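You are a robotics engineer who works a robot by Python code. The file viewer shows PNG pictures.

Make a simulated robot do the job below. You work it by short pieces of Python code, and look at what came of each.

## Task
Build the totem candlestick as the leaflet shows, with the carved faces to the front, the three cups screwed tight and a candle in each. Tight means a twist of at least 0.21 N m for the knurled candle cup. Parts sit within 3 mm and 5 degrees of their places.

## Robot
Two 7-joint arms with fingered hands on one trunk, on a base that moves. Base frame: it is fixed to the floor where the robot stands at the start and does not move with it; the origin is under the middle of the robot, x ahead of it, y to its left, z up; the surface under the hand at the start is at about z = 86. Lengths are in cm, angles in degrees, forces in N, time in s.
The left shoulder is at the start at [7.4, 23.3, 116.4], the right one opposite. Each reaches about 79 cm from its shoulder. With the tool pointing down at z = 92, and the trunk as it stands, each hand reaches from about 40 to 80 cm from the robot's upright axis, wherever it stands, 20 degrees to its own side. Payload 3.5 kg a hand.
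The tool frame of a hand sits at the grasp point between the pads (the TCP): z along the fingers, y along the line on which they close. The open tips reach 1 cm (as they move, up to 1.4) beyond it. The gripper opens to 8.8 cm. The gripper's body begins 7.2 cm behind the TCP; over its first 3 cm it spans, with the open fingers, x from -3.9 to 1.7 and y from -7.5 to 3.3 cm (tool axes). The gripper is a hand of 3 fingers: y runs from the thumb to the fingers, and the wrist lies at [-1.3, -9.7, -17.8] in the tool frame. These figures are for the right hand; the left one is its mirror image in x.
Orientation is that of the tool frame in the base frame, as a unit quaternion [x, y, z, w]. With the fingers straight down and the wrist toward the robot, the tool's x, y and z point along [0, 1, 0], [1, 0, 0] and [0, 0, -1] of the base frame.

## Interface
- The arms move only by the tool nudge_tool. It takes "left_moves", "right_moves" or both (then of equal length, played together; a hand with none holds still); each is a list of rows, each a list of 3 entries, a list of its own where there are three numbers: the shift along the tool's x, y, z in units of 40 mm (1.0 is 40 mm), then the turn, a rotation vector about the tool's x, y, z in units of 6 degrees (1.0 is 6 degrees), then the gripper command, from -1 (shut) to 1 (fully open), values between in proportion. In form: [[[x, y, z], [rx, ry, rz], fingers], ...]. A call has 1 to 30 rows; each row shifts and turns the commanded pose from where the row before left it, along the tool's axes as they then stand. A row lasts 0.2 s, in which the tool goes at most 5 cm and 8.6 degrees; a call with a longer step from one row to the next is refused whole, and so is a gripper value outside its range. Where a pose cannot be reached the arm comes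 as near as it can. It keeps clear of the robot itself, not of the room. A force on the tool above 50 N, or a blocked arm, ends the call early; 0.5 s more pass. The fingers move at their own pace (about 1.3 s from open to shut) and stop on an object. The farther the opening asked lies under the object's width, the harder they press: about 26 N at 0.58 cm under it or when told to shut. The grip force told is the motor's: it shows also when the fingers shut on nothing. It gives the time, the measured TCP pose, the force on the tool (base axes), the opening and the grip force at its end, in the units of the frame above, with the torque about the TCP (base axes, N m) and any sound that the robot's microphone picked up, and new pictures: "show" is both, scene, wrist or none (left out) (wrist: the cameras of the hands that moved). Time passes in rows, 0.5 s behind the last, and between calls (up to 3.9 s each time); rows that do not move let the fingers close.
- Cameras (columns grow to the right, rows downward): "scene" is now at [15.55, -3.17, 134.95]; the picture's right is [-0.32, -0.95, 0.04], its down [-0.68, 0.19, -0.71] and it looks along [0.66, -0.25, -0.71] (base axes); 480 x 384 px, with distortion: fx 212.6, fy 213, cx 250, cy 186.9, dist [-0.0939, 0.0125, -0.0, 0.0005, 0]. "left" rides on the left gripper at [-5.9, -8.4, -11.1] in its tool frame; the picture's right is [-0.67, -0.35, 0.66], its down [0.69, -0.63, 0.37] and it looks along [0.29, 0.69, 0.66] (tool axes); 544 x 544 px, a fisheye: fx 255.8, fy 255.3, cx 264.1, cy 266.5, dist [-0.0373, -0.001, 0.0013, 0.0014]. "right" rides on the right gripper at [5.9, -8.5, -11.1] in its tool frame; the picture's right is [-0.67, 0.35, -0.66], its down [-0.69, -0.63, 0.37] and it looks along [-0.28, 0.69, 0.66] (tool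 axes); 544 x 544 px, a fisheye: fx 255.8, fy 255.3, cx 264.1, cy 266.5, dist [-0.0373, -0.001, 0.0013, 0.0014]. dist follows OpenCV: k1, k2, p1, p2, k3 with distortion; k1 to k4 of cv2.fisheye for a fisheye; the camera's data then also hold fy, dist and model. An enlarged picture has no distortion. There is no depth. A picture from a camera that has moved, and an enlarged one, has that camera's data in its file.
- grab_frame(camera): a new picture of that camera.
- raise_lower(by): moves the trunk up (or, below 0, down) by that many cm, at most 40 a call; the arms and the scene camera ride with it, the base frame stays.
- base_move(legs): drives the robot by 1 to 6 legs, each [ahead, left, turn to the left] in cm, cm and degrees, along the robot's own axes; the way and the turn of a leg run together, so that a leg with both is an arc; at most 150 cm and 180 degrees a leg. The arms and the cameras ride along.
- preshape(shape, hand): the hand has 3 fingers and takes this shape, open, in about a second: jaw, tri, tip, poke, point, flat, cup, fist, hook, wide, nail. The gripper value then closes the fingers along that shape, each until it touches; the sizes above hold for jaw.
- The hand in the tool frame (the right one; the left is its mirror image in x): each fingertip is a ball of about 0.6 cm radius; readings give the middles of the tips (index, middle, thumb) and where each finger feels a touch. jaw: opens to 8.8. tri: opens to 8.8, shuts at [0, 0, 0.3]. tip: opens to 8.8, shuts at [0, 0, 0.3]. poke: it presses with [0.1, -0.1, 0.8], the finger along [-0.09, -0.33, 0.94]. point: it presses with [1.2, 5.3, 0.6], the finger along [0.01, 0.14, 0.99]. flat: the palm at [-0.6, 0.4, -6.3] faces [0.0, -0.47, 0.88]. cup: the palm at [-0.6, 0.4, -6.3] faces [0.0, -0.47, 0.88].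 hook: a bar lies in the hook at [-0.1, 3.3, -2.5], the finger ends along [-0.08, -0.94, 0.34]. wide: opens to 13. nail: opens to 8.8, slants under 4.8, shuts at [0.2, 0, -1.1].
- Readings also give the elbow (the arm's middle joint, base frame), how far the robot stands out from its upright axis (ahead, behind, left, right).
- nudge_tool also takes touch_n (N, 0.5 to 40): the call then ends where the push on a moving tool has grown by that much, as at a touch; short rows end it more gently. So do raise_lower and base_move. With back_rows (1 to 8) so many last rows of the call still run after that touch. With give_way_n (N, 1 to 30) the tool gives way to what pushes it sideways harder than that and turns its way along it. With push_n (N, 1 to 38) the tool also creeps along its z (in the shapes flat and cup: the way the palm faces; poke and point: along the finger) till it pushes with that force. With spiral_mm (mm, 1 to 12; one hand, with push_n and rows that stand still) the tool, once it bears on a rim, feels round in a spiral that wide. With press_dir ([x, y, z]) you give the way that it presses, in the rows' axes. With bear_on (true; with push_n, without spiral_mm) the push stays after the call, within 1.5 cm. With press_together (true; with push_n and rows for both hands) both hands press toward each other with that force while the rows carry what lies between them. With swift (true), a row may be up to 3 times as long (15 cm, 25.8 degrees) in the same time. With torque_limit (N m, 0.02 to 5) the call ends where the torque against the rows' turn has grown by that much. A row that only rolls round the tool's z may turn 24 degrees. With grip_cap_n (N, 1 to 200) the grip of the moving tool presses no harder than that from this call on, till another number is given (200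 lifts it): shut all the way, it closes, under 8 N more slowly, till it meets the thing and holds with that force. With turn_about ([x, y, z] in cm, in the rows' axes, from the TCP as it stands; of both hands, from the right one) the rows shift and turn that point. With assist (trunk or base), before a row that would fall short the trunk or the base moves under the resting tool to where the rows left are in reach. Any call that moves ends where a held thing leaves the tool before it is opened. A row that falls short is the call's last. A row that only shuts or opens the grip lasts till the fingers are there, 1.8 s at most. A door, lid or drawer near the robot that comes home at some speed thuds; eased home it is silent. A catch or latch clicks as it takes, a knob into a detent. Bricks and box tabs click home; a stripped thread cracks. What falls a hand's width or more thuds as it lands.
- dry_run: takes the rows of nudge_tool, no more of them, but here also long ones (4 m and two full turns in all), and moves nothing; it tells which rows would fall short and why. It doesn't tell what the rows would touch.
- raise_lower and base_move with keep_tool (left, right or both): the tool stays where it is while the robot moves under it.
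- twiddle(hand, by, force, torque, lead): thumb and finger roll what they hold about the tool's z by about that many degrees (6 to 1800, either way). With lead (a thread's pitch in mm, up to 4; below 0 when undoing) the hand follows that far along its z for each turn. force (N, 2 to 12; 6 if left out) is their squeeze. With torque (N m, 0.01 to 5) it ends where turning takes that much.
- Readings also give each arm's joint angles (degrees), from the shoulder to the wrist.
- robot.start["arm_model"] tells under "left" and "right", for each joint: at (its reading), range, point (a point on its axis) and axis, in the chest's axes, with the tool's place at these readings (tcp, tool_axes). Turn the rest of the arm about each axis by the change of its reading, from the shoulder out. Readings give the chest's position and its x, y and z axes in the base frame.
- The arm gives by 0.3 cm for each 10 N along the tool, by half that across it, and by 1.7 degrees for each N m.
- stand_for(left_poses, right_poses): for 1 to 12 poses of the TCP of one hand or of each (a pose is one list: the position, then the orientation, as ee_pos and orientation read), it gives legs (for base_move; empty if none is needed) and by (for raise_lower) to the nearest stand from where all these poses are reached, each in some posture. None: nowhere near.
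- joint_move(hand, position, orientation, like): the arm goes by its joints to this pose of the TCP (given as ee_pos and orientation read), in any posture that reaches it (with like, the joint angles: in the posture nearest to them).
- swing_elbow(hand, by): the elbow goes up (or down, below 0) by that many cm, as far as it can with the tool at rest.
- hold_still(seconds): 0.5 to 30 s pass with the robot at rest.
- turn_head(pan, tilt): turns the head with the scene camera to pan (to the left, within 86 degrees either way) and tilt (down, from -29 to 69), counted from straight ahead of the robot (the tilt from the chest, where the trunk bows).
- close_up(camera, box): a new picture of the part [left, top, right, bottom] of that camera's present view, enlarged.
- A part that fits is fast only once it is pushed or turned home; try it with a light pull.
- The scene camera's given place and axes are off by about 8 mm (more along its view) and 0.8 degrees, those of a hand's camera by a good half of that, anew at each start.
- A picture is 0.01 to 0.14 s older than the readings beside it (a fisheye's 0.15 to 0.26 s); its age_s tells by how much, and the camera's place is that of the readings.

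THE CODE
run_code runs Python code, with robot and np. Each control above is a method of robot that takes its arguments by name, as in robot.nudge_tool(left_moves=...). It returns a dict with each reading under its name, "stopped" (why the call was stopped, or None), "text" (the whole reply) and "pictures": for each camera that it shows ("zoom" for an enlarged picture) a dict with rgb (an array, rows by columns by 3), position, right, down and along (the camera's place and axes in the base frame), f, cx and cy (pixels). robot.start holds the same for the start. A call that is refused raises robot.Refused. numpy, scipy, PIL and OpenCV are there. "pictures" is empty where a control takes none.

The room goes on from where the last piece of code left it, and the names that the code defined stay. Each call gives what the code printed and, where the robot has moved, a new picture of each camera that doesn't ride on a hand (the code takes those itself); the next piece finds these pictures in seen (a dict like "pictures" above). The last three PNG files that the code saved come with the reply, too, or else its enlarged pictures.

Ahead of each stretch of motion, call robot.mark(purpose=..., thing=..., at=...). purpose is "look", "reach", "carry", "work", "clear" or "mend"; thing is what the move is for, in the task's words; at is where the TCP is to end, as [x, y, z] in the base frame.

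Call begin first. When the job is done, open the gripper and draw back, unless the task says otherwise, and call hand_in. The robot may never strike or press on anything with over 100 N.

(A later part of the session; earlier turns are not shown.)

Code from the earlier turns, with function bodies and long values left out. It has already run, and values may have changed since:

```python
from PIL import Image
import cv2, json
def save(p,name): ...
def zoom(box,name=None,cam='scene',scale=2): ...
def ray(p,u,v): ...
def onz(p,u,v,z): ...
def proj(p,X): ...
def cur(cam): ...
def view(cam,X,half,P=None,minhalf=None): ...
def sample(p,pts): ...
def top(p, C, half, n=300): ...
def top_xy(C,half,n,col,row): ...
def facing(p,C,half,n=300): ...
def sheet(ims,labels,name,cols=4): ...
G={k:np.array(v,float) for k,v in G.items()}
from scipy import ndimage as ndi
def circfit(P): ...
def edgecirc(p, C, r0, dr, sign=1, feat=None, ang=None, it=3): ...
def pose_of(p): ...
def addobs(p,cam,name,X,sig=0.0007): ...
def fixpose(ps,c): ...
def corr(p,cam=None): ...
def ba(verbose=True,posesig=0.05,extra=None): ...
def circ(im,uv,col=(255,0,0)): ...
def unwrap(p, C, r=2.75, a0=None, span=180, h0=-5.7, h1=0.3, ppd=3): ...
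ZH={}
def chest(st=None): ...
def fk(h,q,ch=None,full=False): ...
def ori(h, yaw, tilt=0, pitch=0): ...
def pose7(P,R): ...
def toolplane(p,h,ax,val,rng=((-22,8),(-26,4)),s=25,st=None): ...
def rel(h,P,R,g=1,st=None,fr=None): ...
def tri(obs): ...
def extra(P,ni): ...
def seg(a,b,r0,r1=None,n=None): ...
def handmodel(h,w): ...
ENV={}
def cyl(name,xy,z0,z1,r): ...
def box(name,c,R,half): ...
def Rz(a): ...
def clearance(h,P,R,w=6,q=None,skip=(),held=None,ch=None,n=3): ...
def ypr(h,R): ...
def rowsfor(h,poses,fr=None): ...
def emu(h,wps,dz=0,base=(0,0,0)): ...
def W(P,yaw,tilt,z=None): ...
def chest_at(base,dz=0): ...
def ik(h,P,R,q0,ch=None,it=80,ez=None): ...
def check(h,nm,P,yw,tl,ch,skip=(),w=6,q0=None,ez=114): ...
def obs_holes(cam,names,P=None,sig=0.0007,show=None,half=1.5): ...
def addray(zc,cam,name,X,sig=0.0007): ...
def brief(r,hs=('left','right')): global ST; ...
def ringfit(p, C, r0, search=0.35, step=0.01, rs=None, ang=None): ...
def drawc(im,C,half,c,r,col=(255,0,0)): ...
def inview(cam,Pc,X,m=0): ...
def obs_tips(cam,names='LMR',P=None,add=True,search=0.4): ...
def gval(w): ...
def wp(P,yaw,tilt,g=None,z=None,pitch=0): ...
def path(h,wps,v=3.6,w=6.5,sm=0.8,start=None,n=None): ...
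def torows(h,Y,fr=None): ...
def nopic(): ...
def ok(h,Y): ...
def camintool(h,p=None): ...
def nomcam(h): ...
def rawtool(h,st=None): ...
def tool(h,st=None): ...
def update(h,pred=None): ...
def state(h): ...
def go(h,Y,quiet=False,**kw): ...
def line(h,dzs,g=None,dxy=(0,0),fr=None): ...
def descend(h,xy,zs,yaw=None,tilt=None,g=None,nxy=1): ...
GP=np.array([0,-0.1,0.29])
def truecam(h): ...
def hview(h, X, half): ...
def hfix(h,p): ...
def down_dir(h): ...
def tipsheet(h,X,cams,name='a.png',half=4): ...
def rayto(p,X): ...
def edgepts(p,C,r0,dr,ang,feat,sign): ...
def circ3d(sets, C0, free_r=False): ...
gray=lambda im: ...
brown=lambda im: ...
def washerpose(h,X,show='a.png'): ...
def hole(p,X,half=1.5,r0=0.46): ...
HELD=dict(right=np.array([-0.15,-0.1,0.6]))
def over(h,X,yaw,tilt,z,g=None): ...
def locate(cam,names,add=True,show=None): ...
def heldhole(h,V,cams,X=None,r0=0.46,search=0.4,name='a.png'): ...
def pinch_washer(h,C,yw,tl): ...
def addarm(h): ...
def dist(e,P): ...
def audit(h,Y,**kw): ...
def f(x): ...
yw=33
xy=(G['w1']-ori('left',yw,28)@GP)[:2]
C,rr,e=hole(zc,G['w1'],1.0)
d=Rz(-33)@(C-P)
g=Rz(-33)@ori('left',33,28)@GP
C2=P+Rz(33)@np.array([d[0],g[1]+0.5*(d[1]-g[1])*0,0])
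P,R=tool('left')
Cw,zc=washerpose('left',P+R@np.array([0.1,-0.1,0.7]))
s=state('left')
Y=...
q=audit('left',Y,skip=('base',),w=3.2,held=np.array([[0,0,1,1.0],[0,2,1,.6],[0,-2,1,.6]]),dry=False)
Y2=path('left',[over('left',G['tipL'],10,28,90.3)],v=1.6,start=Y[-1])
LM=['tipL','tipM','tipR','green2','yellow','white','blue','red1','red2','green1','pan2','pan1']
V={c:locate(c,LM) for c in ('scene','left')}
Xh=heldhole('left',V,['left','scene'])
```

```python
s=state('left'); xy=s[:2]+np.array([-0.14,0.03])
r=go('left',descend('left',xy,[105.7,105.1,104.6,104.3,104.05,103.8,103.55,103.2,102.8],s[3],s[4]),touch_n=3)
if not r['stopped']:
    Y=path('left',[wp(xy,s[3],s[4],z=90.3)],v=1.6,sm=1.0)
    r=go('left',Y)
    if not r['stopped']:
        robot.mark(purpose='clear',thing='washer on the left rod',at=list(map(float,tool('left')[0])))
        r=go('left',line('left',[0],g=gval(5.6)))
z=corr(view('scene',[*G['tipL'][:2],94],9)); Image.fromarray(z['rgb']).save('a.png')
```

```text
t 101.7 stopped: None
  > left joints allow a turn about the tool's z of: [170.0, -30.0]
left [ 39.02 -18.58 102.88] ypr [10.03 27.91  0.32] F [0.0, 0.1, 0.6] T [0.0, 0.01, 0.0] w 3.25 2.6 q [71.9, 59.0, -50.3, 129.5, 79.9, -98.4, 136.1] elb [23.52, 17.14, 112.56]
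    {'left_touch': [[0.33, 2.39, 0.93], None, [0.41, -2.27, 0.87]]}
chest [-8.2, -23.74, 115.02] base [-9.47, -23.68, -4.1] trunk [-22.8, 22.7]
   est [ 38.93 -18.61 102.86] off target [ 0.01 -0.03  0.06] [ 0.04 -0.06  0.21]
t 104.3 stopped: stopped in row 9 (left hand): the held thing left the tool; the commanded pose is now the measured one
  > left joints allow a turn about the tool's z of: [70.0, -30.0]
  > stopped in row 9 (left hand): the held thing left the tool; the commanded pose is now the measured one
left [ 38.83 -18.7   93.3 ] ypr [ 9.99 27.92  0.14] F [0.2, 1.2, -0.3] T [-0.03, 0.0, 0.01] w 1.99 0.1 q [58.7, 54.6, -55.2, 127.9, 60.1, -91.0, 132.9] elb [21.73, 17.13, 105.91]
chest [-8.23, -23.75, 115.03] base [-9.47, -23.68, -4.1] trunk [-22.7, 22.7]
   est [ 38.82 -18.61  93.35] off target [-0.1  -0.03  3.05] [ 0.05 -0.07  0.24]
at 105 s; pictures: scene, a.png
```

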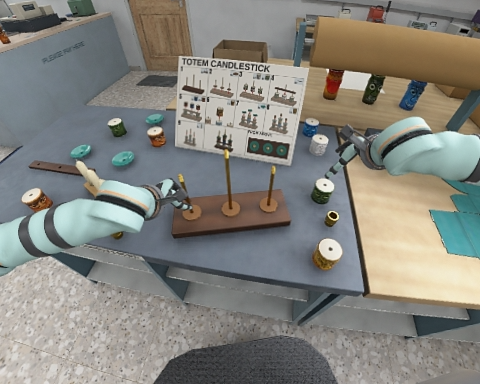

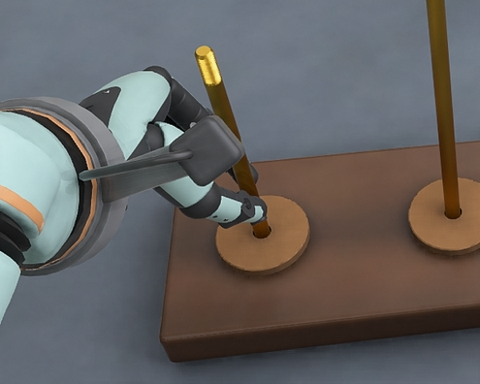

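```python
robot.mark(purpose='clear',thing='left rod',at=[40,-2,111])
r=go('left',line('left',[0],g=gval(5)),grip_cap_n=200)
s=state('left')
Y=path('left',[wp(s[:3]+[-0.8,4.5,5],8,28,1),wp([39,-7,107],0,24),wp([40,-2,111],-10,20)],v=3.6)
audit('left',Y,skip=('base',),dry=False)
if ok('left',Y): r=go('left',Y)
LM=['tipL','tipM','tipR','green2','yellow','white','blue','red1','red2','green1','pan2','pan1']
V={c:locate(c,LM) for c in ('scene','left','right')}
ims=[];lab=[]
for cam,k in [('scene','green2'),('right','green2'),('scene','white'),('right','white'),('scene','blue'),('right','blue')]:
    zc=V[cam](G[k]-[0,0,2.7],4.5); ZH[cam,k]=zc; im,a0=unwrap(zc,G[k],r=2.62); ims.append(im); lab.append(f'{cam} {k} {a0:.0f}')
sheet(ims,lab,'a.png',2)
```

```text
t 106.2 stopped: None
  > left joints allow a turn about the tool's z of: [70.0, -30.0]
left [ 38.87 -18.69  93.21] ypr [ 9.99 27.92  0.14] F [1.0, 0.7, 0.0] T [0.05, -0.01, 0.04] w 4.91 0.0 q [58.7, 54.5, -55.2, 127.7, 60.0, -91.0, 132.8] elb [21.79, 17.2, 106.02]
    {'left_mean force': [0.04, 0.11, 0.11]}
chest [-8.21, -23.74, 115.03] base [-9.47, -23.68, -4.1] trunk [-22.7, 22.7]
   est [ 38.85 -18.61  93.3 ] off target [ 0.03 -0.01 -0.04] [-0.    0.01 -0.01]
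left 10 rows; end q [ 64.  90. -33. 117. 114. -75.  70.] e 0.0 elbow [ 12.  27. 120.] [(2.1, 'body', 'rodL', 0), (2.1, 'fing', 'rodL', 0), (6.9, 'cam', 'rodL', 0), (8.0, 'body', 'base', 0), (9.4, 'fing', 'rodM', 0), (9.8, 'cam', 'rodM', 0)]
t 109.6 stopped: None
  > left joints allow a turn about the tool's z of: [80.0, -110.0]
left [ 40.05  -1.98 110.95] ypr [-9.97 20.28  0.03] F [-0.3, 0.7, 0.5] T [0.03, 0.01, -0.02] w 8.2 0.0 q [63.0, 90.7, -32.9, 117.6, 114.3, -74.5, 69.9] elb [11.69, 26.5, 120.2]
chest [-8.22, -23.86, 115.08] base [-9.47, -23.68, -4.1] trunk [-22.7, 22.7]
   est [ 40.03  -2.02 110.98] off target [ 0.03 -0.02 -0.02] [ 0.02  0.19 -0.04]
scene located by [('tipL', 0.01), ('tipM', 0.01), ('tipR', 0.01), ('green2', 0.01), ('yellow', 0.01), ('blue', 0.01), ('red1', 0.02), ('red2', 0.0), ('pan2', 0.0), ('pan1', 0.01)] shift [-0.02  0.02 -0.  ] [-0.  0. -0.]
left located by [('tipL', 0.02), ('tipR', 0.01), ('red1', 0.02), ('red2', 0.01)] shift [ 0.14  0.05 -0.12] [-0.1   0.09  0.03]
right located by [('green2', 0.01), ('white', 0.01), ('blue', 0.02)] shift [ 0.13  0.02 -0.04] [ 0.02  0.01 -0.03]
at 117 s; pictures: scene, a.png
```

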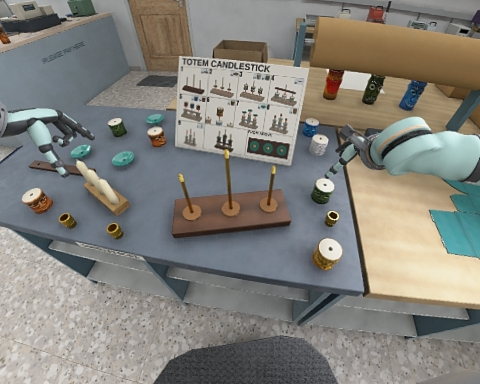

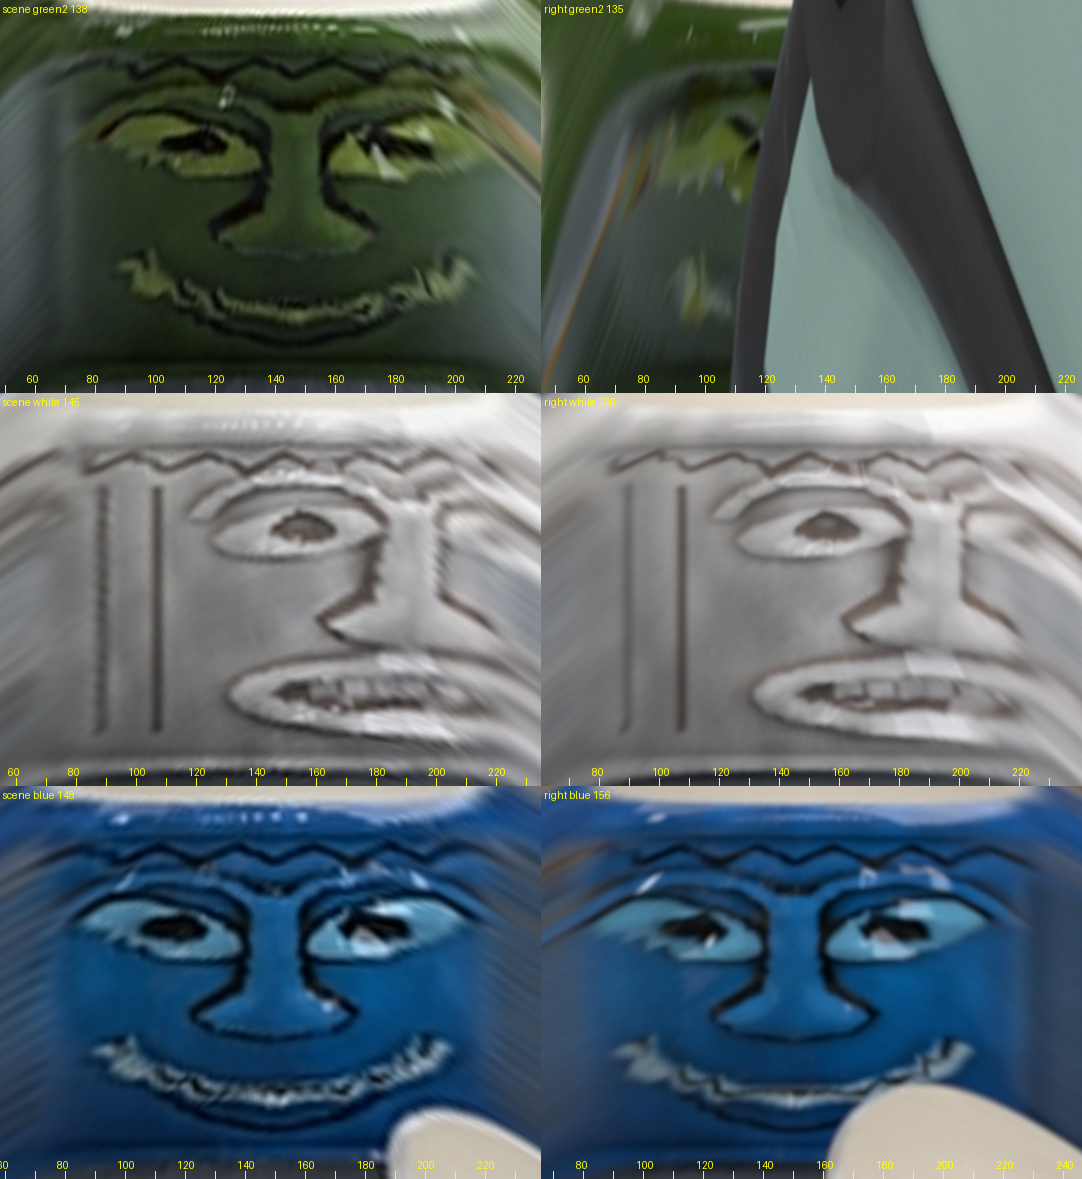

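```python
def faceangle(zc,C,guess,r=2.62,rows=(-4.9,-1.3),wid=42,rng=12):
    ppd=4; im,_=unwrap(zc,C,r,a0=guess,span=2*(wid+rng),h0=rows[0]-0.6,h1=rows[1],ppd=ppd); im=im[:-int(0.6/(r*np.pi/180/ppd))].astype(float).mean(-1)
    im=np.log(im+8); im=ndi.gaussian_filter(im,2)-ndi.gaussian_filter(im,10); im=np.clip(im,-0.6,0.12); w=wid*ppd; sc=[]; cs=range(w,im.shape[1]-w)
    for c in cs:
        a=im[:,c-w:c][:,::-1]; b=im[:,c+1:c+w+1]; sc.append(np.corrcoef(a.ravel(),b.ravel())[0,1])
    i=int(np.argmax(sc)); az=np.degrees(np.arctan2(*(zc['position']-C)[[1,0]]))%360; a=guess-(wid+rng)+cs[i]/ppd
    return round(az+(a-az)*0.95,1),round(sc[i],2),round(az)
print(faceangle(ZH['scene','green2'],G['green2'],146),faceangle(ZH['scene','blue'],G['blue'],150),faceangle(ZH['right','blue'],G['blue'],150))
FRONT=np.degrees(np.arctan2(*(G['tipL']-G['tipR'])[[1,0]]))+90; print(FRONT)
update('right'); zc=hview('right',G['green2'],3.5); C,rr,e=hole(zc,G['green2'],1.0); print(C-G['green2'],rr,e)
robot.mark(purpose='reach',thing='green head for the right rod',at=[*map(float,C[:2]),89.9])
Y=path('right',[wp(C,-44,28,gval(7.2),z=95),wp(C,-44,28,z=89.9)],v=2.6)
audit('right',Y,skip=('base',),dry=False)
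if e<0.01 and ok('right',Y):
    r=go('right',Y); print(r['right_fingertips'])
    r=go('right',line('right',[0]*5,g=-1),grip_cap_n=14); print(r['right_fingertips'])
zc=hview('right',G['green2'],4); C,rr,e=hole(zc,G['green2'],1.0); P,R=tool('right'); print(C,rr,e,R.T@(C-P))
zs_=corr(view('scene',G['green2']-[0,0,2],5)); sheet([cv2.resize(zc['rgb'],(500,500)),facing(zs_,G['green2']-[0,0,2],5,500)[0]],['',''],'a.png')
```

```text
(np.float64(145.6), np.float64(0.69), 138) (np.float64(149.2), np.float64(0.81), 148) (np.float64(150.0), np.float64(0.77), 156)
175.41847771791998
[-0.07 -0.04  0.  ] 0.46369203259949476 0.000706138025306946
right 7 rows; end q [ 54.  80. -63. 124.  50. -73. 145.] e 0.0 elbow [  7. -76. 113.] [(0.3, 'fing', 'green2', 6), (1.4, 'body', 'green2', 6), (3.5, 'fing', 'cup3', 6), (4.2, 'body', 'cup3', 6), (6.6, 'body', 'table', 6), (8.5, 'body', 'yellow', 6)]
t 121.5 stopped: None
  > right joints allow a turn about the tool's z of: [30.0, -350.0]
right [ 38.92 -55.52  89.92] ypr [-43.99  28.01  -0.07] F [-0.3, -0.1, 0.4] T [-0.01, 0.02, -0.02] w 7.37 0.1 q [53.1, 81.1, -62.0, 125.0, 50.3, -73.5, 145.5] elb [6.47, -76.04, 112.99]
chest [-8.22, -23.87, 115.08] base [-9.47, -23.68, -4.1] trunk [-22.7, 22.7]
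   est [ 39.03 -55.49  89.91] off target [-0.03 -0.04  0.01] [-0.01  0.03 -0.06]
[[0.52, 4.26, 0.37], [-0.89, 4.25, 0.34], [0.06, -4.31, 0.29]]
t 123.8 stopped: None
  > right joints allow a turn about the tool's z of: [30.0, -350.0]
right [ 39.01 -55.6   89.79] ypr [-43.99  28.01  -0.07] F [0.2, 0.3, 0.1] T [-0.04, -0.02, -0.04] w 4.78 14.0 q [53.0, 81.2, -62.0, 124.9, 50.1, -73.3, 145.4] elb [6.2, -75.95, 113.15]
    {'right_mean force': [0.16, 0.02, 0.05], 'right_touch': [[0.49, 2.6, 0.31], [-0.83, 2.41, 0.41], [0.0, -2.85, 0.22]]}
chest [-8.2, -23.87, 115.08] base [-9.47, -23.68, -4.1] trunk [-22.7, 22.7]
   est [ 38.96 -55.6   89.84] off target [-0.07 -0.11 -0.06] [-0.02  0.01 -0.  ]
[[0.55, 2.89, 0.33], [-1.1, 2.8, 0.28], [-0.01, -3.2, 0.25]]
[ 38.99 -55.38  91.6 ] 0.4627444249043067 0.0007650508793513866 [ 0.98 -0.12 -1.47]
at 125 s; pictures: scene, a.png
```

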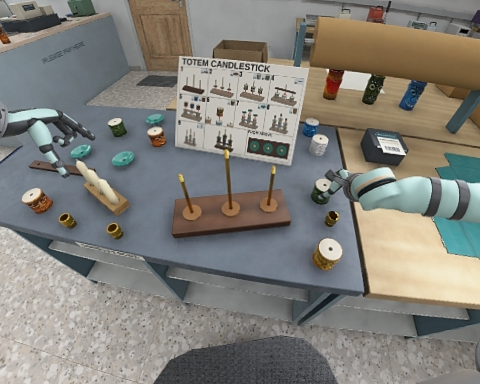

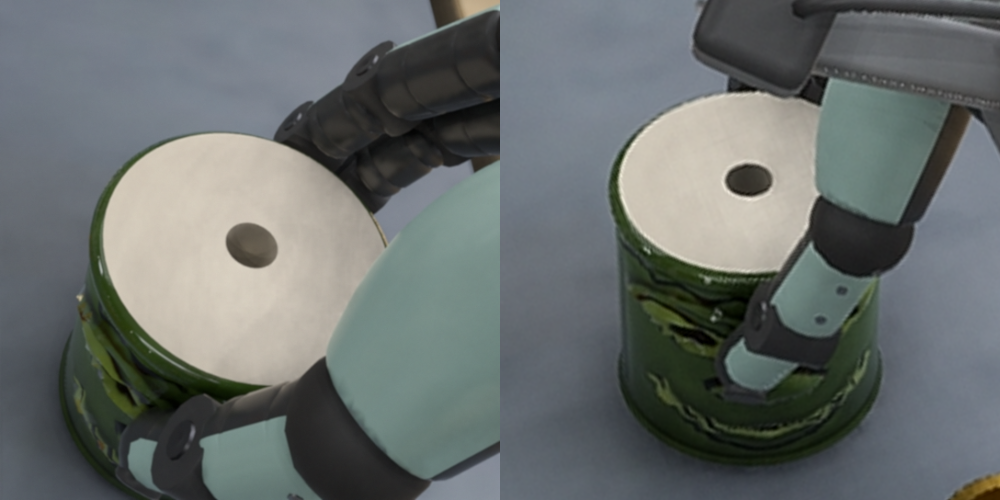

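```python
blue_=lambda im:im.min(-1)
def headtop(zc,X,rw=None,show=None,feat=blue_):
    C,rr,e=hole(zc,X,0.6)
    if e>0.012: C,rr,_=ringfit(zc,X,0.46,0.4)
    ph,_=edgepts(zc,C,rr,0.12,np.arange(0,360,8),gray,1)
    po,st=edgepts(zc,C,2.62*rr/0.461,0.22,np.arange(0,360,3),feat,-1)
    inner=sample(zc,(C+(po-C)*0.9)[None])[0].astype(float); ref=sample(zc,(C+(po-C)*0.35)[None])[0].astype(float); ref=np.median(ref,0)
    keep=(np.abs(inner/inner.sum(1,keepdims=True)-ref/ref.sum()).max(1)<0.02)&(inner.sum(1)>0.6*ref.sum())&(st>0.3*np.median(st))
    po=po[keep]; c,r_,e=circfit(po[:,:2]); keep=np.abs(np.hypot(*(po[:,:2]-c).T)-r_)<0.06; po=po[keep]
    if show is not None:
        im=zc['rgb'].copy()
        for u in proj(zc,np.r_[ph,po]): cv2.circle(im,tuple(np.round(u).astype(int)),1,(255,0,0),-1)
        show.append(cv2.resize(im,(int(im.shape[1]*400/im.shape[0]),400))[:,:400])
    return [(zc,ph,0.461,0),(zc,po,rw or r_,0)],r_,C
sh=[]; sets,RW,C=headtop(zc,C,show=sh); print(RW); print(circ3d(sets,C))
P,R=tool('right'); HELD['right']=R.T@(C-P)
robot.mark(purpose='carry',thing='green head for the right rod',at=[*map(float,G['tipR'][:2]),93.1])
s=state('right'); ywp=-44+FRONT-145.6
Y=path('right',[wp(s[:3]+[0,0.5,12],-38,28),over('right',G['tipR']+[0,-7,0],-22,28,109.5),over('right',G['tipR'],ywp,28,108.8)],v=2.8,sm=1.0)
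def headsph(h):
    P,R=tool(h); c=HELD[h]; dn=R.T@np.array([0,0,-1.]); a=np.linspace(0,2*np.pi,10)[:-1]; ring=(R.T@np.c_[np.cos(a),np.sin(a),0*a].T).T*2.3
    return np.r_[np.c_[c+dn*0.5+ring,np.full(9,.55)],np.c_[c+dn*5+ring,np.full(9,.55)],[[*(c+dn*2.75),2.75]]]
ENV.pop('green2'); q=audit('right',Y,skip=('base',),w=5,held=headsph('right'),dry=False)
if ok('right',Y): r=go('right',Y)
LM=['tipL','tipM','tipR','yellow','white','blue','red1','red2','green1','pan2','pan1']
V={c:locate(c,LM) for c in ('scene','left','right')}
def headpose(h,V,cams,name='a.png'):
    P,R=tool(h); X=P+R@HELD[h]; sh=[]; allsets=[]
    for c in cams:
        zc=V[c](X,3.6); sets,r_,C=headtop(zc,X,RW,sh); allsets+=sets; print(c,len(sets[1][1]),round(r_,3),circ3d(sets,C))
    C,tl,e=circ3d(allsets,X); n=np.r_[np.tan(np.radians(tl)),1]; n/=np.linalg.norm(n)
    print('top',C,'tilt',tl,round(e,4),'bottom',C-5.5*n,'in tool',R.T@(C-P))
    for c in V:
        if c!=h: sh.append(facing(V[c](C-[0,0,4],6),C-[0,0,4],6,400)[0])
    sheet(sh,['']*len(sh),name,3); return C,n
C,n=headpose('right',V,['right','left']); print(G['tipR']-(C-5.5*n))
```

```text
2.5471805138924477
(array([ 38.98, -55.38,  91.61]), array([0.07, 0.01]), np.float64(0.0028606797453076815))
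right 14 rows; end q [ 83.  73. -54. 128.  90. -84. 123.] e 0.0 elbow [ 14. -72. 120.] [(2.1, 'held', 'rodR', 13), (3.9, 'fing', 'cup3', 0), (4.4, 'held', 'cup3', 0), (4.5, 'body', 'cup3', 0), (5.4, 'fing', 'rodR', 13), (6.8, 'held', 'rodM', 13)]
t 128.6 stopped: None
  > right joints allow a turn about the tool's z of: [90.0, -140.0]
right [ 37.65 -38.84 108.78] ypr [-14.36  28.11   0.16] F [0.9, -0.4, -1.3] T [-0.03, 0.02, 0.02] w 4.67 14.0 q [84.3, 73.0, -54.8, 128.4, 90.6, -83.9, 124.0] elb [13.95, -71.45, 120.03]
    {'right_touch': [[0.56, 2.51, 0.3], [-0.8, 2.32, 0.45], [-0.02, -2.83, 0.33]]}
chest [-8.21, -23.73, 114.88] base [-9.47, -23.68, -4.1] trunk [-22.7, 22.7]
   est [ 37.63 -38.87 108.76] off target [ 0.06  0.1  -0.04] [-0.14  0.07  0.1 ]
scene located by [('tipL', 0.01), ('tipM', 0.01), ('yellow', 0.01), ('white', 0.02), ('red1', 0.03), ('red2', 0.0), ('pan2', 0.02), ('pan1', 0.01)] shift [-0.02  0.01  0.01] [-0.    0.01 -0.  ]
left located by [('tipL', 0.01), ('tipR', 0.01), ('red1', 0.01), ('red2', 0.01)] shift [ 0.01 -0.02 -0.13] [-0.03  0.03 -0.01]
right located by [('tipL', 0.01), ('tipM', 0.0)] shift [0.05 0.   0.07] [ 0.03 -0.02 -0.  ]
right 84 2.542 (array([ 37.66, -38.58, 110.55]), array([ 0.14, -0.75]), np.float64(0.002798881039217882))
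left 77 2.553 (array([ 37.68, -38.64, 110.55]), array([-0.2 , -0.48]), np.float64(0.02203963942655096))
top [ 37.65 -38.58 110.57] tilt [ 0.25 -0.38] 0.0076 bottom [ 37.63 -38.55 105.07] in tool [ 1.1  -0.05 -1.46]
[-0.14 -0.22 -2.12]
at 138 s; pictures: scene, a.png
```

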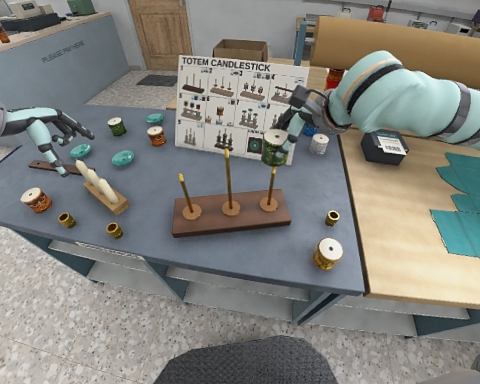

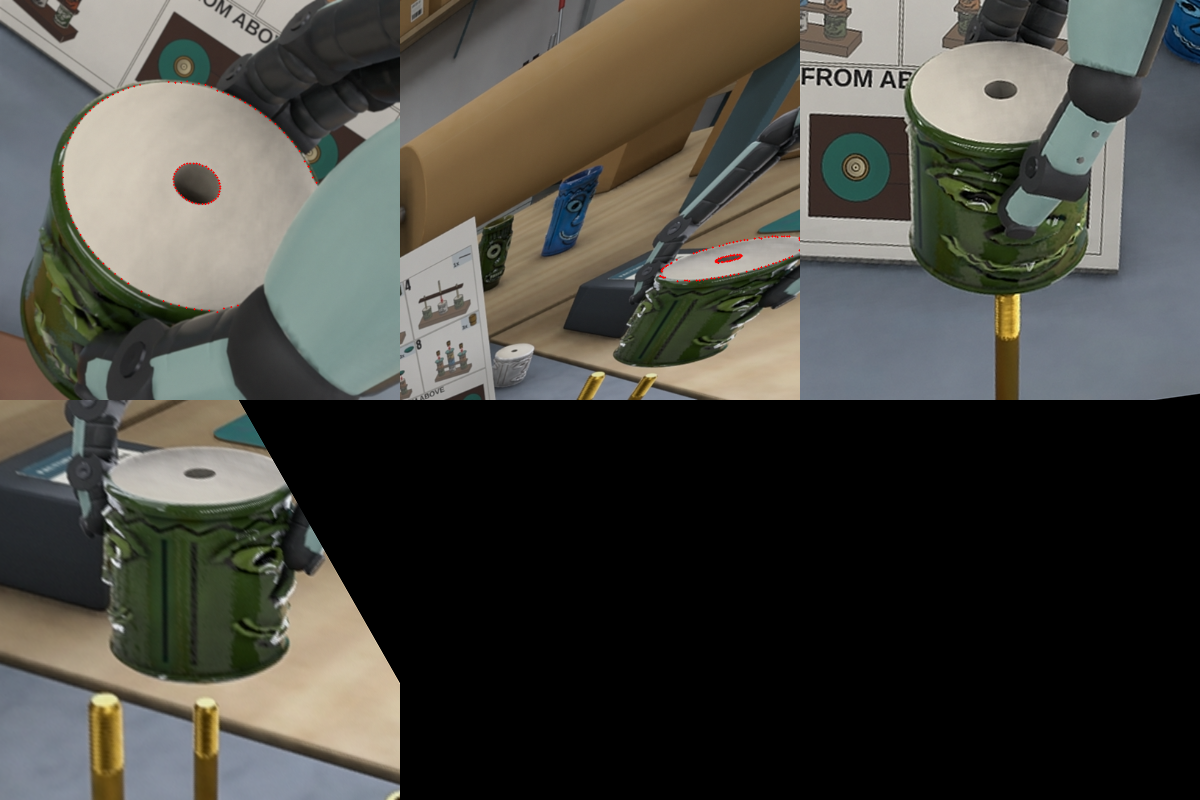

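```python
s=state('right'); xy=s[:2]+np.array([-0.15,-0.22])
r=go('right',descend('right',xy,[108.2,107.6,107.1,106.8,106.55,106.3,106.0,105.6,105.1,104.6],ywp,28),touch_n=4)
if not r['stopped']:
    Y=path('right',[wp(xy,ywp,28,z=93.9)],v=1.3,sm=1.0); audit('right',Y,skip=('base','rodR'),w=5,dry=False)
    r=go('right',Y)
V={c:locate(c,LM) for c in ('scene','left')}
X=np.r_[G['tipR'][:2],tool('right')[0][2]+1.78]
ims=[unwrap(V[c](X-[0,0,2.7],4.5),X,r=2.62)[0] for c in V]; sheet(ims,list(V),'a.png',2)
```

```text
t 142.3 stopped: None
  > right joints allow a turn about the tool's z of: [40.0, -50.0]
right [ 37.57 -39.11 104.74] ypr [-13.91  28.11   0.05] F [-1.3, -0.2, 0.0] T [0.01, 0.03, 0.0] w 4.73 13.8 q [78.0, 72.6, -55.9, 130.0, 82.6, -80.3, 123.5] elb [13.7, -72.04, 117.65]
    {'right_touch': [[0.49, 2.47, 0.26], [-0.83, 2.41, 0.37], [0.03, -2.88, 0.35]]}
chest [-8.24, -23.72, 114.88] base [-9.47, -23.68, -4.1] trunk [-22.7, 22.7]
   est [ 37.57 -39.14 104.67] off target [ 0.09 -0.05  0.07] [0.18 0.07 0.05]
right 12 rows; end q [ 63.  66. -61. 128.  60. -74. 125.] e 0.0 elbow [ 13. -72. 111.] [(1.8, 'body', 'rodR', 7), (6.5, 'cam', 'rodR', 10), (8.1, 'body', 'base', 11), (9.1, 'fing', 'rodM', 6), (9.9, 'fore', 'rodR', 11), (10.0, 'cam', 'rodM', 8)]
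t 145.4 stopped: None
  > right joints allow a turn about the tool's z of: [40.0, -50.0]
right [ 37.41 -39.08  93.89] ypr [-14.52  28.04   0.11] F [0.2, 0.7, -1.0] T [-0.03, 0.0, 0.02] w 4.59 14.3 q [63.4, 66.7, -61.7, 129.2, 59.3, -74.3, 126.2] elb [13.3, -71.84, 110.9]
    {'right_touch': [[0.59, 2.54, 0.24], [-0.89, 2.38, 0.4], [-0.08, -2.8, 0.21]]}
chest [-8.14, -23.74, 115.11] base [-9.47, -23.68, -4.1] trunk [-22.7, 22.7]
   est [ 37.45 -39.07  93.9 ] off target [-0.03  0.02 -0.  ] [-0.19 -0.    0.11]
scene located by [('tipL', 0.02), ('tipM', 0.01), ('tipR', 0.01), ('yellow', 0.0), ('white', 0.0), ('red1', 0.01), ('red2', 0.01), ('green1', 0.02), ('pan2', 0.01), ('pan1', 0.02)] shift [-0.01  0.03  0.01] [-0.    0.02 -0.01]
left located by [('tipL', 0.01), ('tipR', 0.01), ('red1', 0.01), ('red2', 0.01)] shift [ 0.01 -0.02 -0.13] [-0.03  0.04 -0.01]
at 151 s; pictures: scene, a.png
```

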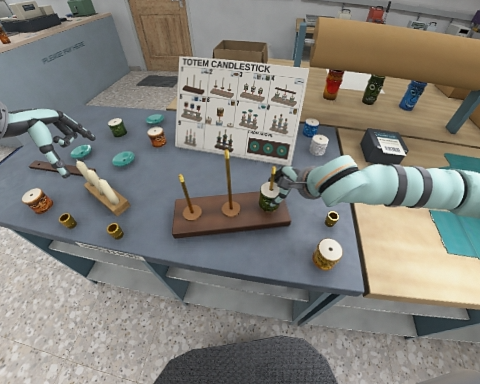

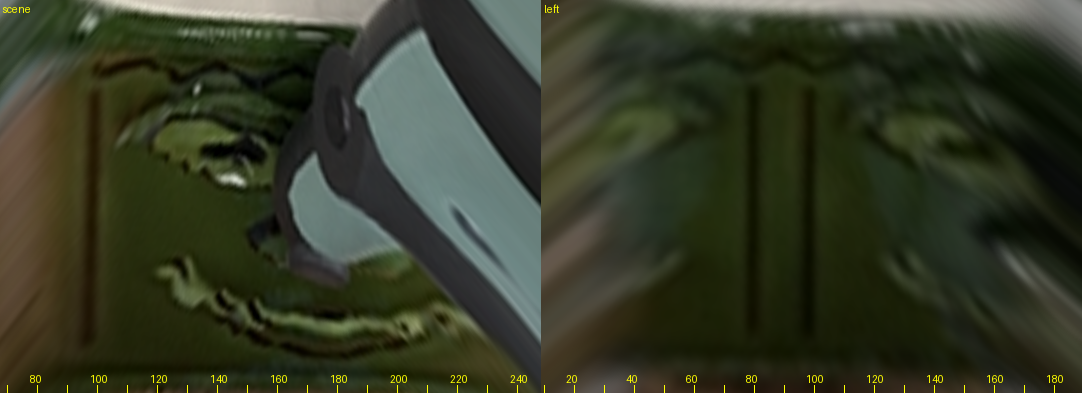

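```python
def sidelines(zc,C,guess,r=2.62,rng=12):
    ppd=6; im,_=unwrap(zc,C,r,a0=guess,span=2*(rng+16),h0=-5.2,h1=-1.6,ppd=ppd); im=im[:-int(0.6/(r*np.pi/180/ppd))].astype(float).mean(-1)
    pr=np.median(np.log(im+5),0); pr=ndi.gaussian_filter1d(pr,4)-ndi.gaussian_filter1d(pr,18); a=guess-(rng+16)+np.arange(len(pr))/ppd
    best=min(((np.interp(m-d,a,pr)+np.interp(m+d,a,pr),m,d) for m in np.arange(guess-rng,guess+rng,0.1) for d in np.arange(7.5,10.6,0.25)))
    return round(best[1],1),best[2],round(best[0],2)
def topcentre(zc,X):
    po,st=edgepts(zc,X,RW,0.25,np.arange(0,360,3),blue_,-1)
    inner=sample(zc,(X+(po-X)*0.9)[None])[0].astype(float); keep=(inner.min(1)>0.72*inner.max(1))&(inner[:,0]>inner[:,2])&(inner.min(1)>90)&(st>0.4*np.median(st))
    c,r_,e=circfit(po[keep,:2]); return np.r_[c,X[2]],r_,e,keep.sum()
zl=V['left'](X-[0,0,2.7],4.5); Cc=topcentre(zl,X); print(Cc,G['tipR']); m=sidelines(zl,Cc[0],FRONT-90); print(m,'err',m[0]+90-FRONT)
zs_=V['scene'](X-[0,0,2.7],4.5); print(topcentre(zs_,X)); nopic()
```

```text
(array([ 37.42, -38.82,  95.68]), np.float64(2.55936489669078), np.float64(0.02658367051148547), np.int64(99)) [ 37.48 -38.77 102.95]
(np.float64(86.9), np.float64(9.5), np.float64(-0.73)) err 1.4815222820800216
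(array([ 37.37, -38.79,  95.68]), np.float64(2.530028373713302), np.float64(0.006762561030377645), np.int64(84))
at 153 s; pictures: none.png
```

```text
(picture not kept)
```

```python
s=state('right')
r=go('right',descend('right',s[:2],[93.6,93.4,93.25,93.1,92.95,92.8,92.65],s[3]-2,s[4],nxy=2),touch_n=4)
robot.mark(purpose='clear',thing='green head on the right rod',at=list(map(float,tool('right')[0])))
r=go('right',line('right',[0],g=gval(7.2)))
V={c:locate(c,LM) for c in ('scene','left')}
X=np.r_[G['tipR'][:2],94.8]
zl=V['left'](X-[0,0,2.7],4.5); Cc=topcentre(zl,X); print(Cc,G['tipR']); m=sidelines(zl,Cc[0],FRONT-90); print(m,'err',m[0]+90-FRONT,sidelines(zl,X,FRONT-90))
zs_=V['scene'](X-[0,0,2.7],4.5); Cs=topcentre(zs_,X); print(Cs,tri([rayto(zl,Cc[0]),rayto(zs_,Cs[0])]))
sheet([facing(zs_,X-[0,0,3],5,500)[0],facing(zl,X-[0,0,3],5,500)[0]],['',''],'a.png')
```

```text
t 156.6 stopped: stopped in row 6 (right hand): the force on the tool changed by as much as was asked; the commanded pose now lies on the row's line, as far along as the tool got
  > right joints allow a turn about the tool's z of: [30.0, -350.0]
  > stopped in row 6 (right hand): the force on the tool changed by as much as was asked; the commanded pose now lies on the row's line, as far along as the tool got
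right [ 37.37 -39.16  93.36] ypr [-16.17  27.93   0.  ] F [1.4, 0.3, 0.2] T [-0.04, -0.05, -0.01] w 4.77 13.9 q [62.5, 65.5, -62.0, 129.2, 57.6, -76.6, 129.1] elb [13.29, -71.8, 110.34]
    {'right_touch': [[0.41, 2.52, 0.34], [-0.9, 2.44, 0.35], [0.06, -2.95, 0.27]]}
chest [-8.17, -23.76, 115.11] base [-9.47, -23.68, -4.1] trunk [-22.8, 22.7]
   est [ 37.41 -39.15  93.34] off target [-0.04 -0.08  0.69] [ 0.19 -0.06 -0.12]
t 158.0 stopped: None
  > right joints allow a turn about the tool's z of: [30.0, -350.0]
right [ 37.45 -39.1   93.15] ypr [-16.17  27.93   0.  ] F [-0.4, 0.7, -0.3] T [0.01, -0.01, -0.01] w 7.41 0.1 q [62.5, 65.4, -62.0, 129.1, 57.6, -76.6, 129.1] elb [13.45, -71.74, 110.16]
    {'right_mean force': [0.28, -0.34, 0.8]}
chest [-8.16, -23.75, 115.11] base [-9.47, -23.68, -4.1] trunk [-22.8, 22.7]
   est [ 37.44 -39.12  93.27] off target [ 0.03  0.03 -0.08] [-0.01  0.01  0.03]
scene located by [('tipL', 0.01), ('tipM', 0.0), ('tipR', 0.0), ('yellow', 0.0), ('white', 0.01), ('blue', 0.01), ('red1', 0.02), ('red2', 0.0), ('pan2', 0.0), ('pan1', 0.02)] shift [-0.02  0.02  0.  ] [-0.  0. -0.]
left located by [('tipL', 0.01), ('tipR', 0.0), ('red1', 0.01), ('red2', 0.01)] shift [ 0.02 -0.01 -0.14] [-0.03  0.03 -0.  ]
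(array([ 37.44, -39.02,  94.8 ]), np.float64(2.5838094991310854), np.float64(0.020577546292322335), np.int64(89)) [ 37.48 -38.77 102.95]
(np.float64(84.1), np.float64(9.5), np.float64(-0.71)) err -1.3184777179199898 (np.float64(86.1), np.float64(9.25), np.float64(-0.69))
(array([ 37.54, -38.82,  94.8 ]), np.float64(2.5588513922445824), np.float64(0.007115690934057506), np.int64(76)) (array([ 37.39, -38.76,  95.  ]), np.float64(0.006684864024909307))
at 164 s; pictures: scene, a.png
```

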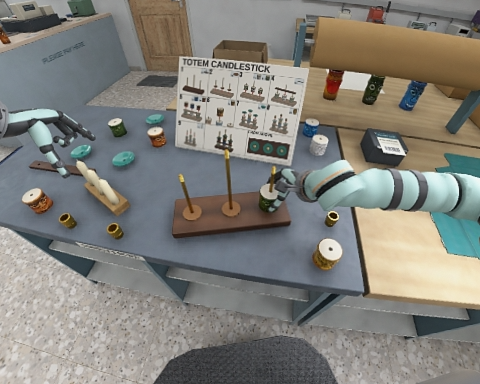

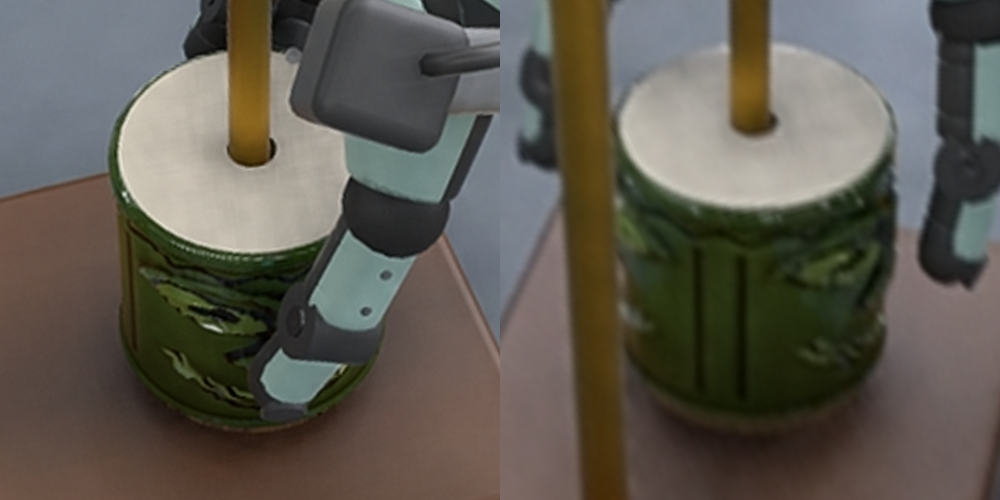

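```python
cyl('stackR',G['tipR'],88,95,2.85)
s=state('right'); Cw=G['white']
robot.mark(purpose='reach',thing='white head for the middle rod',at=[*map(float,Cw[:2]),89.9])
Y=path('right',[wp(s[:3]+[-0.7,-3,4],s[3],28),wp([37.5,-49,100],-17,28),wp(Cw+[-3,-2,0],-18,28,z=99),wp(Cw,-18,28,z=95.5)],v=3.4)
q=audit('right',Y,skip=('base','stackR'),dry=False)
Y2=path('right',[wp(Cw,-18,28,z=89.9)],start=Y[-1]); q=audit('right',Y2,skip=('white',),dry=False,q=q)
Y3=path('right',[wp(Cw+[-3,-1,0],-18,28,z=100),wp([44,-45,114],-25,28),wp(G['tipM'],-30.6,28,z=114.3),wp(G['tipM'],-30.6,28,z=93.3)],start=Y2[-1]); q=audit('right',Y3,skip=('white','rodM'),dry=False,q=q,w=5)
if ok('right',Y): r=go('right',Y)
V['right']=locate('right',['tipL','tipM','tipR','white','blue'])
zc=hview('right',G['white'],3.5); C,rr,e=hole(zc,G['white'],1.0); print(C-G['white'],rr,e)
z2=hview('right',G['blue']-[0,0,2],5); sheet([zc['rgb'],z2['rgb']],['',''],'a.png')
```

```text
right 15 rows; end q [ 73.  55. -54.  46. 108. -53.  35.] e 0.0 elbow [ 19. -67. 112.] [(2.0, 'body', 'stackR', 0), (2.2, 'body', 'rodR', 0), (2.7, 'fing', 'rodR', 0), (2.9, 'fing', 'white', 14), (4.7, 'fing', 'blue', 14), (6.8, 'body', 'white', 14)]
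right 4 rows; end q [ 69.  50. -53.  40. 108. -48.  28.] e 0.0 elbow [ 19. -66. 109.] [(1.3, 'body', 'white', 3), (2.9, 'fing', 'blue', 3), (6.6, 'body', 'table', 3), (6.9, 'body', 'blue', 3), (7.8, 'body', 'coasters', 3), (7.8, 'fing', 'leaflet', 0)]
right 24 rows; end q [  61.   34.  -57.  121.   62. -119.  156.] e 0.0 elbow [ 20. -59. 102.] [(1.5, 'body', 'rodM', 20), (2.1, 'body', 'white', 0), (2.7, 'fing', 'stackR', 23), (3.2, 'body', 'stackR', 23), (3.4, 'body', 'rodR', 21), (3.4, 'fing', 'base', 23)]
t 168.7 stopped: None
  > right joints allow a turn about the tool's z of: [50.0, -30.0]
right [ 59.69 -64.06  95.43] ypr [-18.02  27.86  -0.06] F [-0.7, -0.5, -0.1] T [0.03, -0.01, 0.0] w 7.01 0.0 q [71.9, 55.1, -51.8, 46.9, 105.4, -53.9, 36.7] elb [18.45, -67.05, 111.49]
chest [-8.15, -23.82, 115.1] base [-9.47, -23.68, -4.1] trunk [-22.8, 22.7]
   est [ 59.62 -63.95  95.46] off target [ 0.1  -0.13 -0.04] [-0.   -0.08 -0.04]
right located by [('white', 0.01), ('blue', 0.01)] shift [-0.03  0.05  0.05] [ 0.01 -0.02  0.02]
[-0.04 -0.02  0.  ] 0.46567083728016234 0.000667019790688117
at 170 s; pictures: scene, a.png
```

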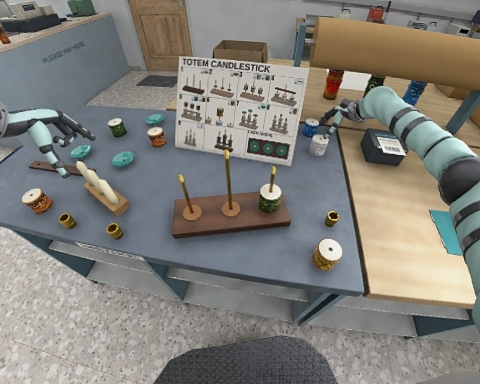

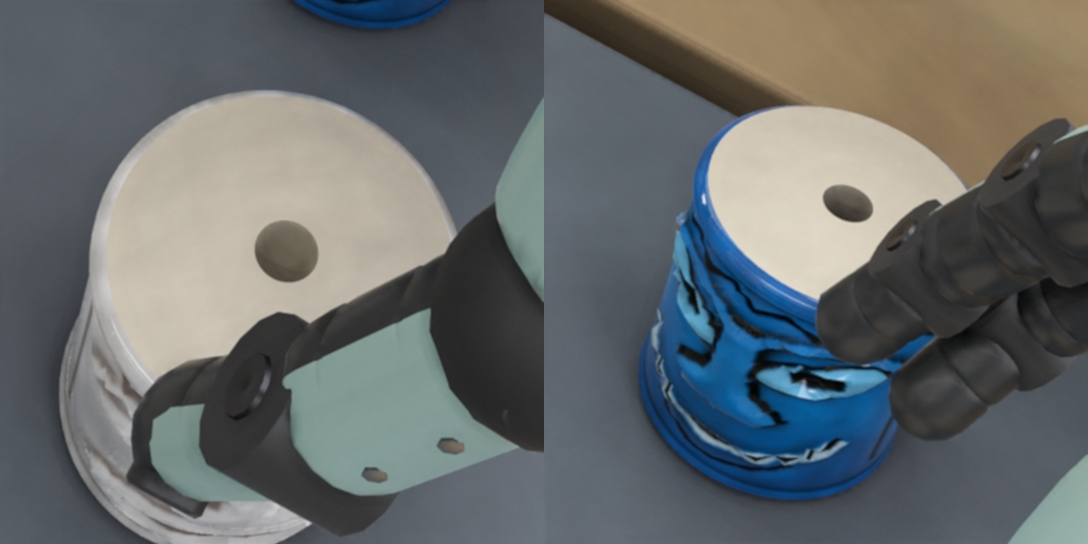

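```python
def aimhead(h,C,yw): return C[:2]-(Rz(yw)@np.array([-0.1,0.15 if h=='right' else -0.15,0]))[:2]
print(sidelines(ZH['scene','white'],G['white'],98),sidelines(ZH['right','white'],G['white'],98))
xy=aimhead('right',C,-18)
Y=path('right',[wp(xy,-18,28,z=94.5),wp(xy,-18,28,z=89.9)],v=2.4)
if ok('right',Y):
    r=go('right',Y)
    r=go('right',line('right',[0]*5,g=-1),grip_cap_n=14)
zc=hview('right',G['white'],4); C,rr,e=hole(zc,G['white'],1.0); P,R=tool('right'); print(C,rr,e,R.T@(C-P)); HELD['right']=R.T@(C-P)
sh=[]; sets,r_,C=headtop(zc,C,RW,show=sh,feat=brown); print(r_,circ3d(sets,C)); sheet(sh,[''],'b.png')
if r['right_gripper_force']>10 and all(t is not None for t in r['right_touch']):
    ENV.pop('white'); ywp=state('right')[3]+FRONT-188
    robot.mark(purpose='carry',thing='white head for the middle rod',at=[*map(float,G['tipM'][:2]),93.3])
    Y=path('right',[wp(P+[-2,-1,8],-18,28),wp([47,-51,112],-22,28),over('right',G['tipM']+[2,-6,0],-28,28,115),over('right',G['tipM'],ywp,28,114.3)],v=3.0,sm=1.0)
    q=audit('right',Y,skip=('base',),w=5,held=headsph('right'),dry=False); print(ok('right',Y))
```

```text
(np.float64(97.7), np.float64(9.25), np.float64(-0.44)) (np.float64(98.3), np.float64(9.0), np.float64(-0.34))
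t 174.3 stopped: None
  > right joints allow a turn about the tool's z of: [50.0, -20.0]
right [ 59.46 -63.92  90.06] ypr [-18.02  27.86  -0.06] F [-0.4, -0.7, 0.3] T [0.02, 0.03, 0.0] w 7.01 0.2 q [67.7, 50.9, -50.2, 42.5, 104.3, -48.7, 30.3] elb [18.92, -66.09, 108.51]
chest [-8.17, -23.83, 115.1] base [-9.47, -23.68, -4.1] trunk [-22.8, 22.7]
   est [ 59.51 -63.96  89.98] off target [-0.02  0.06  0.08] [ 0.01 -0.09 -0.07]
t 176.4 stopped: None
  > right joints allow a turn about the tool's z of: [50.0, -20.0]
right [ 59.47 -63.92  90.07] ypr [-17.87  27.87  -0.26] F [0.9, 0.1, -0.2] T [0.0, 0.0, 0.01] w 4.8 13.9 q [67.7, 51.0, -50.2, 42.6, 104.2, -48.7, 30.3] elb [18.78, -66.3, 108.43]
    {'right_mean force': [-0.09, 0.2, -0.04], 'right_touch': [[0.43, 2.79, 0.35], [-1.04, 2.7, 0.39], [-0.1, -2.61, 0.23]]}
chest [-8.16, -23.83, 115.1] base [-9.47, -23.68, -4.1] trunk [-22.8, 22.7]
   est [ 59.51 -63.94  90.03] off target [0.   0.02 0.04] [ 0.07 -0.03 -0.11]
[ 59.66 -63.96  91.6 ] 0.463710887945661 0.001001692325768494 [ 0.76  0.15 -1.38]
2.5462762571146795 (array([ 59.66, -63.97,  91.6 ]), array([0.01, 0.12]), np.float64(0.0042995000205383604))
right 22 rows; end q [ 112.   52.  -72.  118.  102. -105.  161.] e 0.0 elbow [ 21. -60. 128.] [(1.9, 'held', 'rodM', 21), (4.2, 'fing', 'blue', 0), (5.1, 'held', 'leaflet', 6), (5.2, 'fing', 'rodM', 21), (5.4, 'held', 'blue', 0), (6.2, 'fing', 'leaflet', 6)]
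True
at 178 s; pictures: scene, b.png
```

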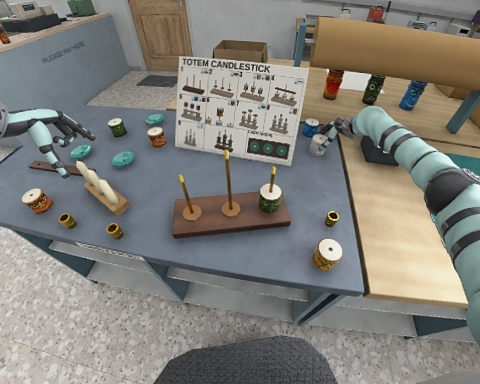

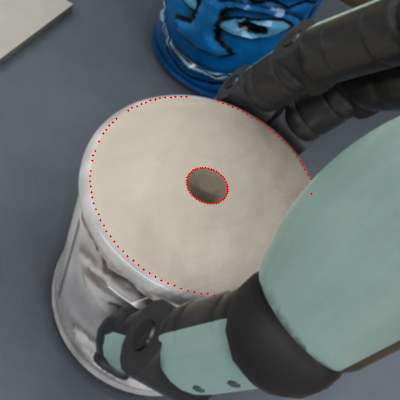

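```python
r=go('right',Y)
LM=['tipL','tipM','tipR','yellow','blue','red1','red2','green1','pan2','pan1']
V={c:locate(c,LM) for c in ('scene','left','right')}
def headpose(h,V,cams,name='a.png',feat=blue_):
    P,R=tool(h); X=P+R@HELD[h]; sh=[]; allsets=[]
    for c in cams:
        zc=V[c](X,3.6); sets,r_,C=headtop(zc,X,RW,sh,feat); allsets+=sets; print(c,len(sets[1][1]),round(r_,3),circ3d(sets,C))
    C,tl,e=circ3d(allsets,X); n=np.r_[np.tan(np.radians(tl)),1]; n/=np.linalg.norm(n)
    print('top',C,'tilt',tl,round(e,4),'bottom',C-5.5*n,'in tool',R.T@(C-P))
    for c in V:
        if c!=h: sh.append(facing(V[c](C-[0,0,4],6),C-[0,0,4],6,400)[0])
    sheet(sh,['']*len(sh),name,3); return C,n
C,n=headpose('right',V,['right'],feat=brown); print(G['tipM']-(C-5.5*n))
zl=V['left'](C-[0,0,2.7],4.5); print(sidelines(zl,C-3.3*n+[0,0,3.3],FRONT-90),FRONT-90)
```

```text
t 185.1 stopped: None
  > right joints allow a turn about the tool's z of: [60.0, -180.0]
right [ 38.02 -28.92 114.22] ypr [-30.51  28.07   0.37] F [-0.5, 0.2, -1.2] T [0.01, -0.02, 0.03] w 4.8 14.2 q [113.3, 53.3, -72.2, 119.0, 102.5, -103.8, 161.0] elb [20.34, -60.71, 128.71]
    {'right_touch': [[0.4, 2.87, 0.33], [-0.77, 2.7, 0.34], [-0.05, -2.57, 0.1]]}
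chest [-8.19, -23.71, 114.96] base [-9.47, -23.68, -4.1] trunk [-22.8, 22.7]
   est [ 38.11 -28.85 114.28] off target [-0.03 -0.11 -0.02] [0.06 0.02 0.28]
scene located by [('tipL', 0.01), ('tipR', 0.0), ('yellow', 0.0), ('blue', 0.01), ('red1', 0.02), ('red2', 0.0), ('pan2', 0.02), ('pan1', 0.01)] shift [-0.01  0.02  0.01] [-0.    0.01  0.01]
left located by [('tipL', 0.01), ('tipR', 0.0), ('red1', 0.01), ('red2', 0.01)] shift [ 0.12 -0.04 -0.13] [-0.07  0.05  0.05]
right located by [('tipL', 0.0), ('tipR', 0.0)] shift [ 0.12  0.01 -0.01] [ 0.01 -0.04  0.01]
right 87 2.522 (array([ 38.31, -28.9 , 115.91]), array([-0.42, -2.36]), np.float64(0.004724707108063858))
top [ 38.31 -28.9  115.91] tilt [-0.42 -2.36] 0.0047 bottom [ 38.35 -28.67 110.42] in tool [ 0.82  0.19 -1.41]
[-0.07 -0.13 -1.97]
(np.float64(86.2), np.float64(9.0), np.float64(-0.45)) 85.41847771791998
at 193 s; pictures: scene, a.png
```

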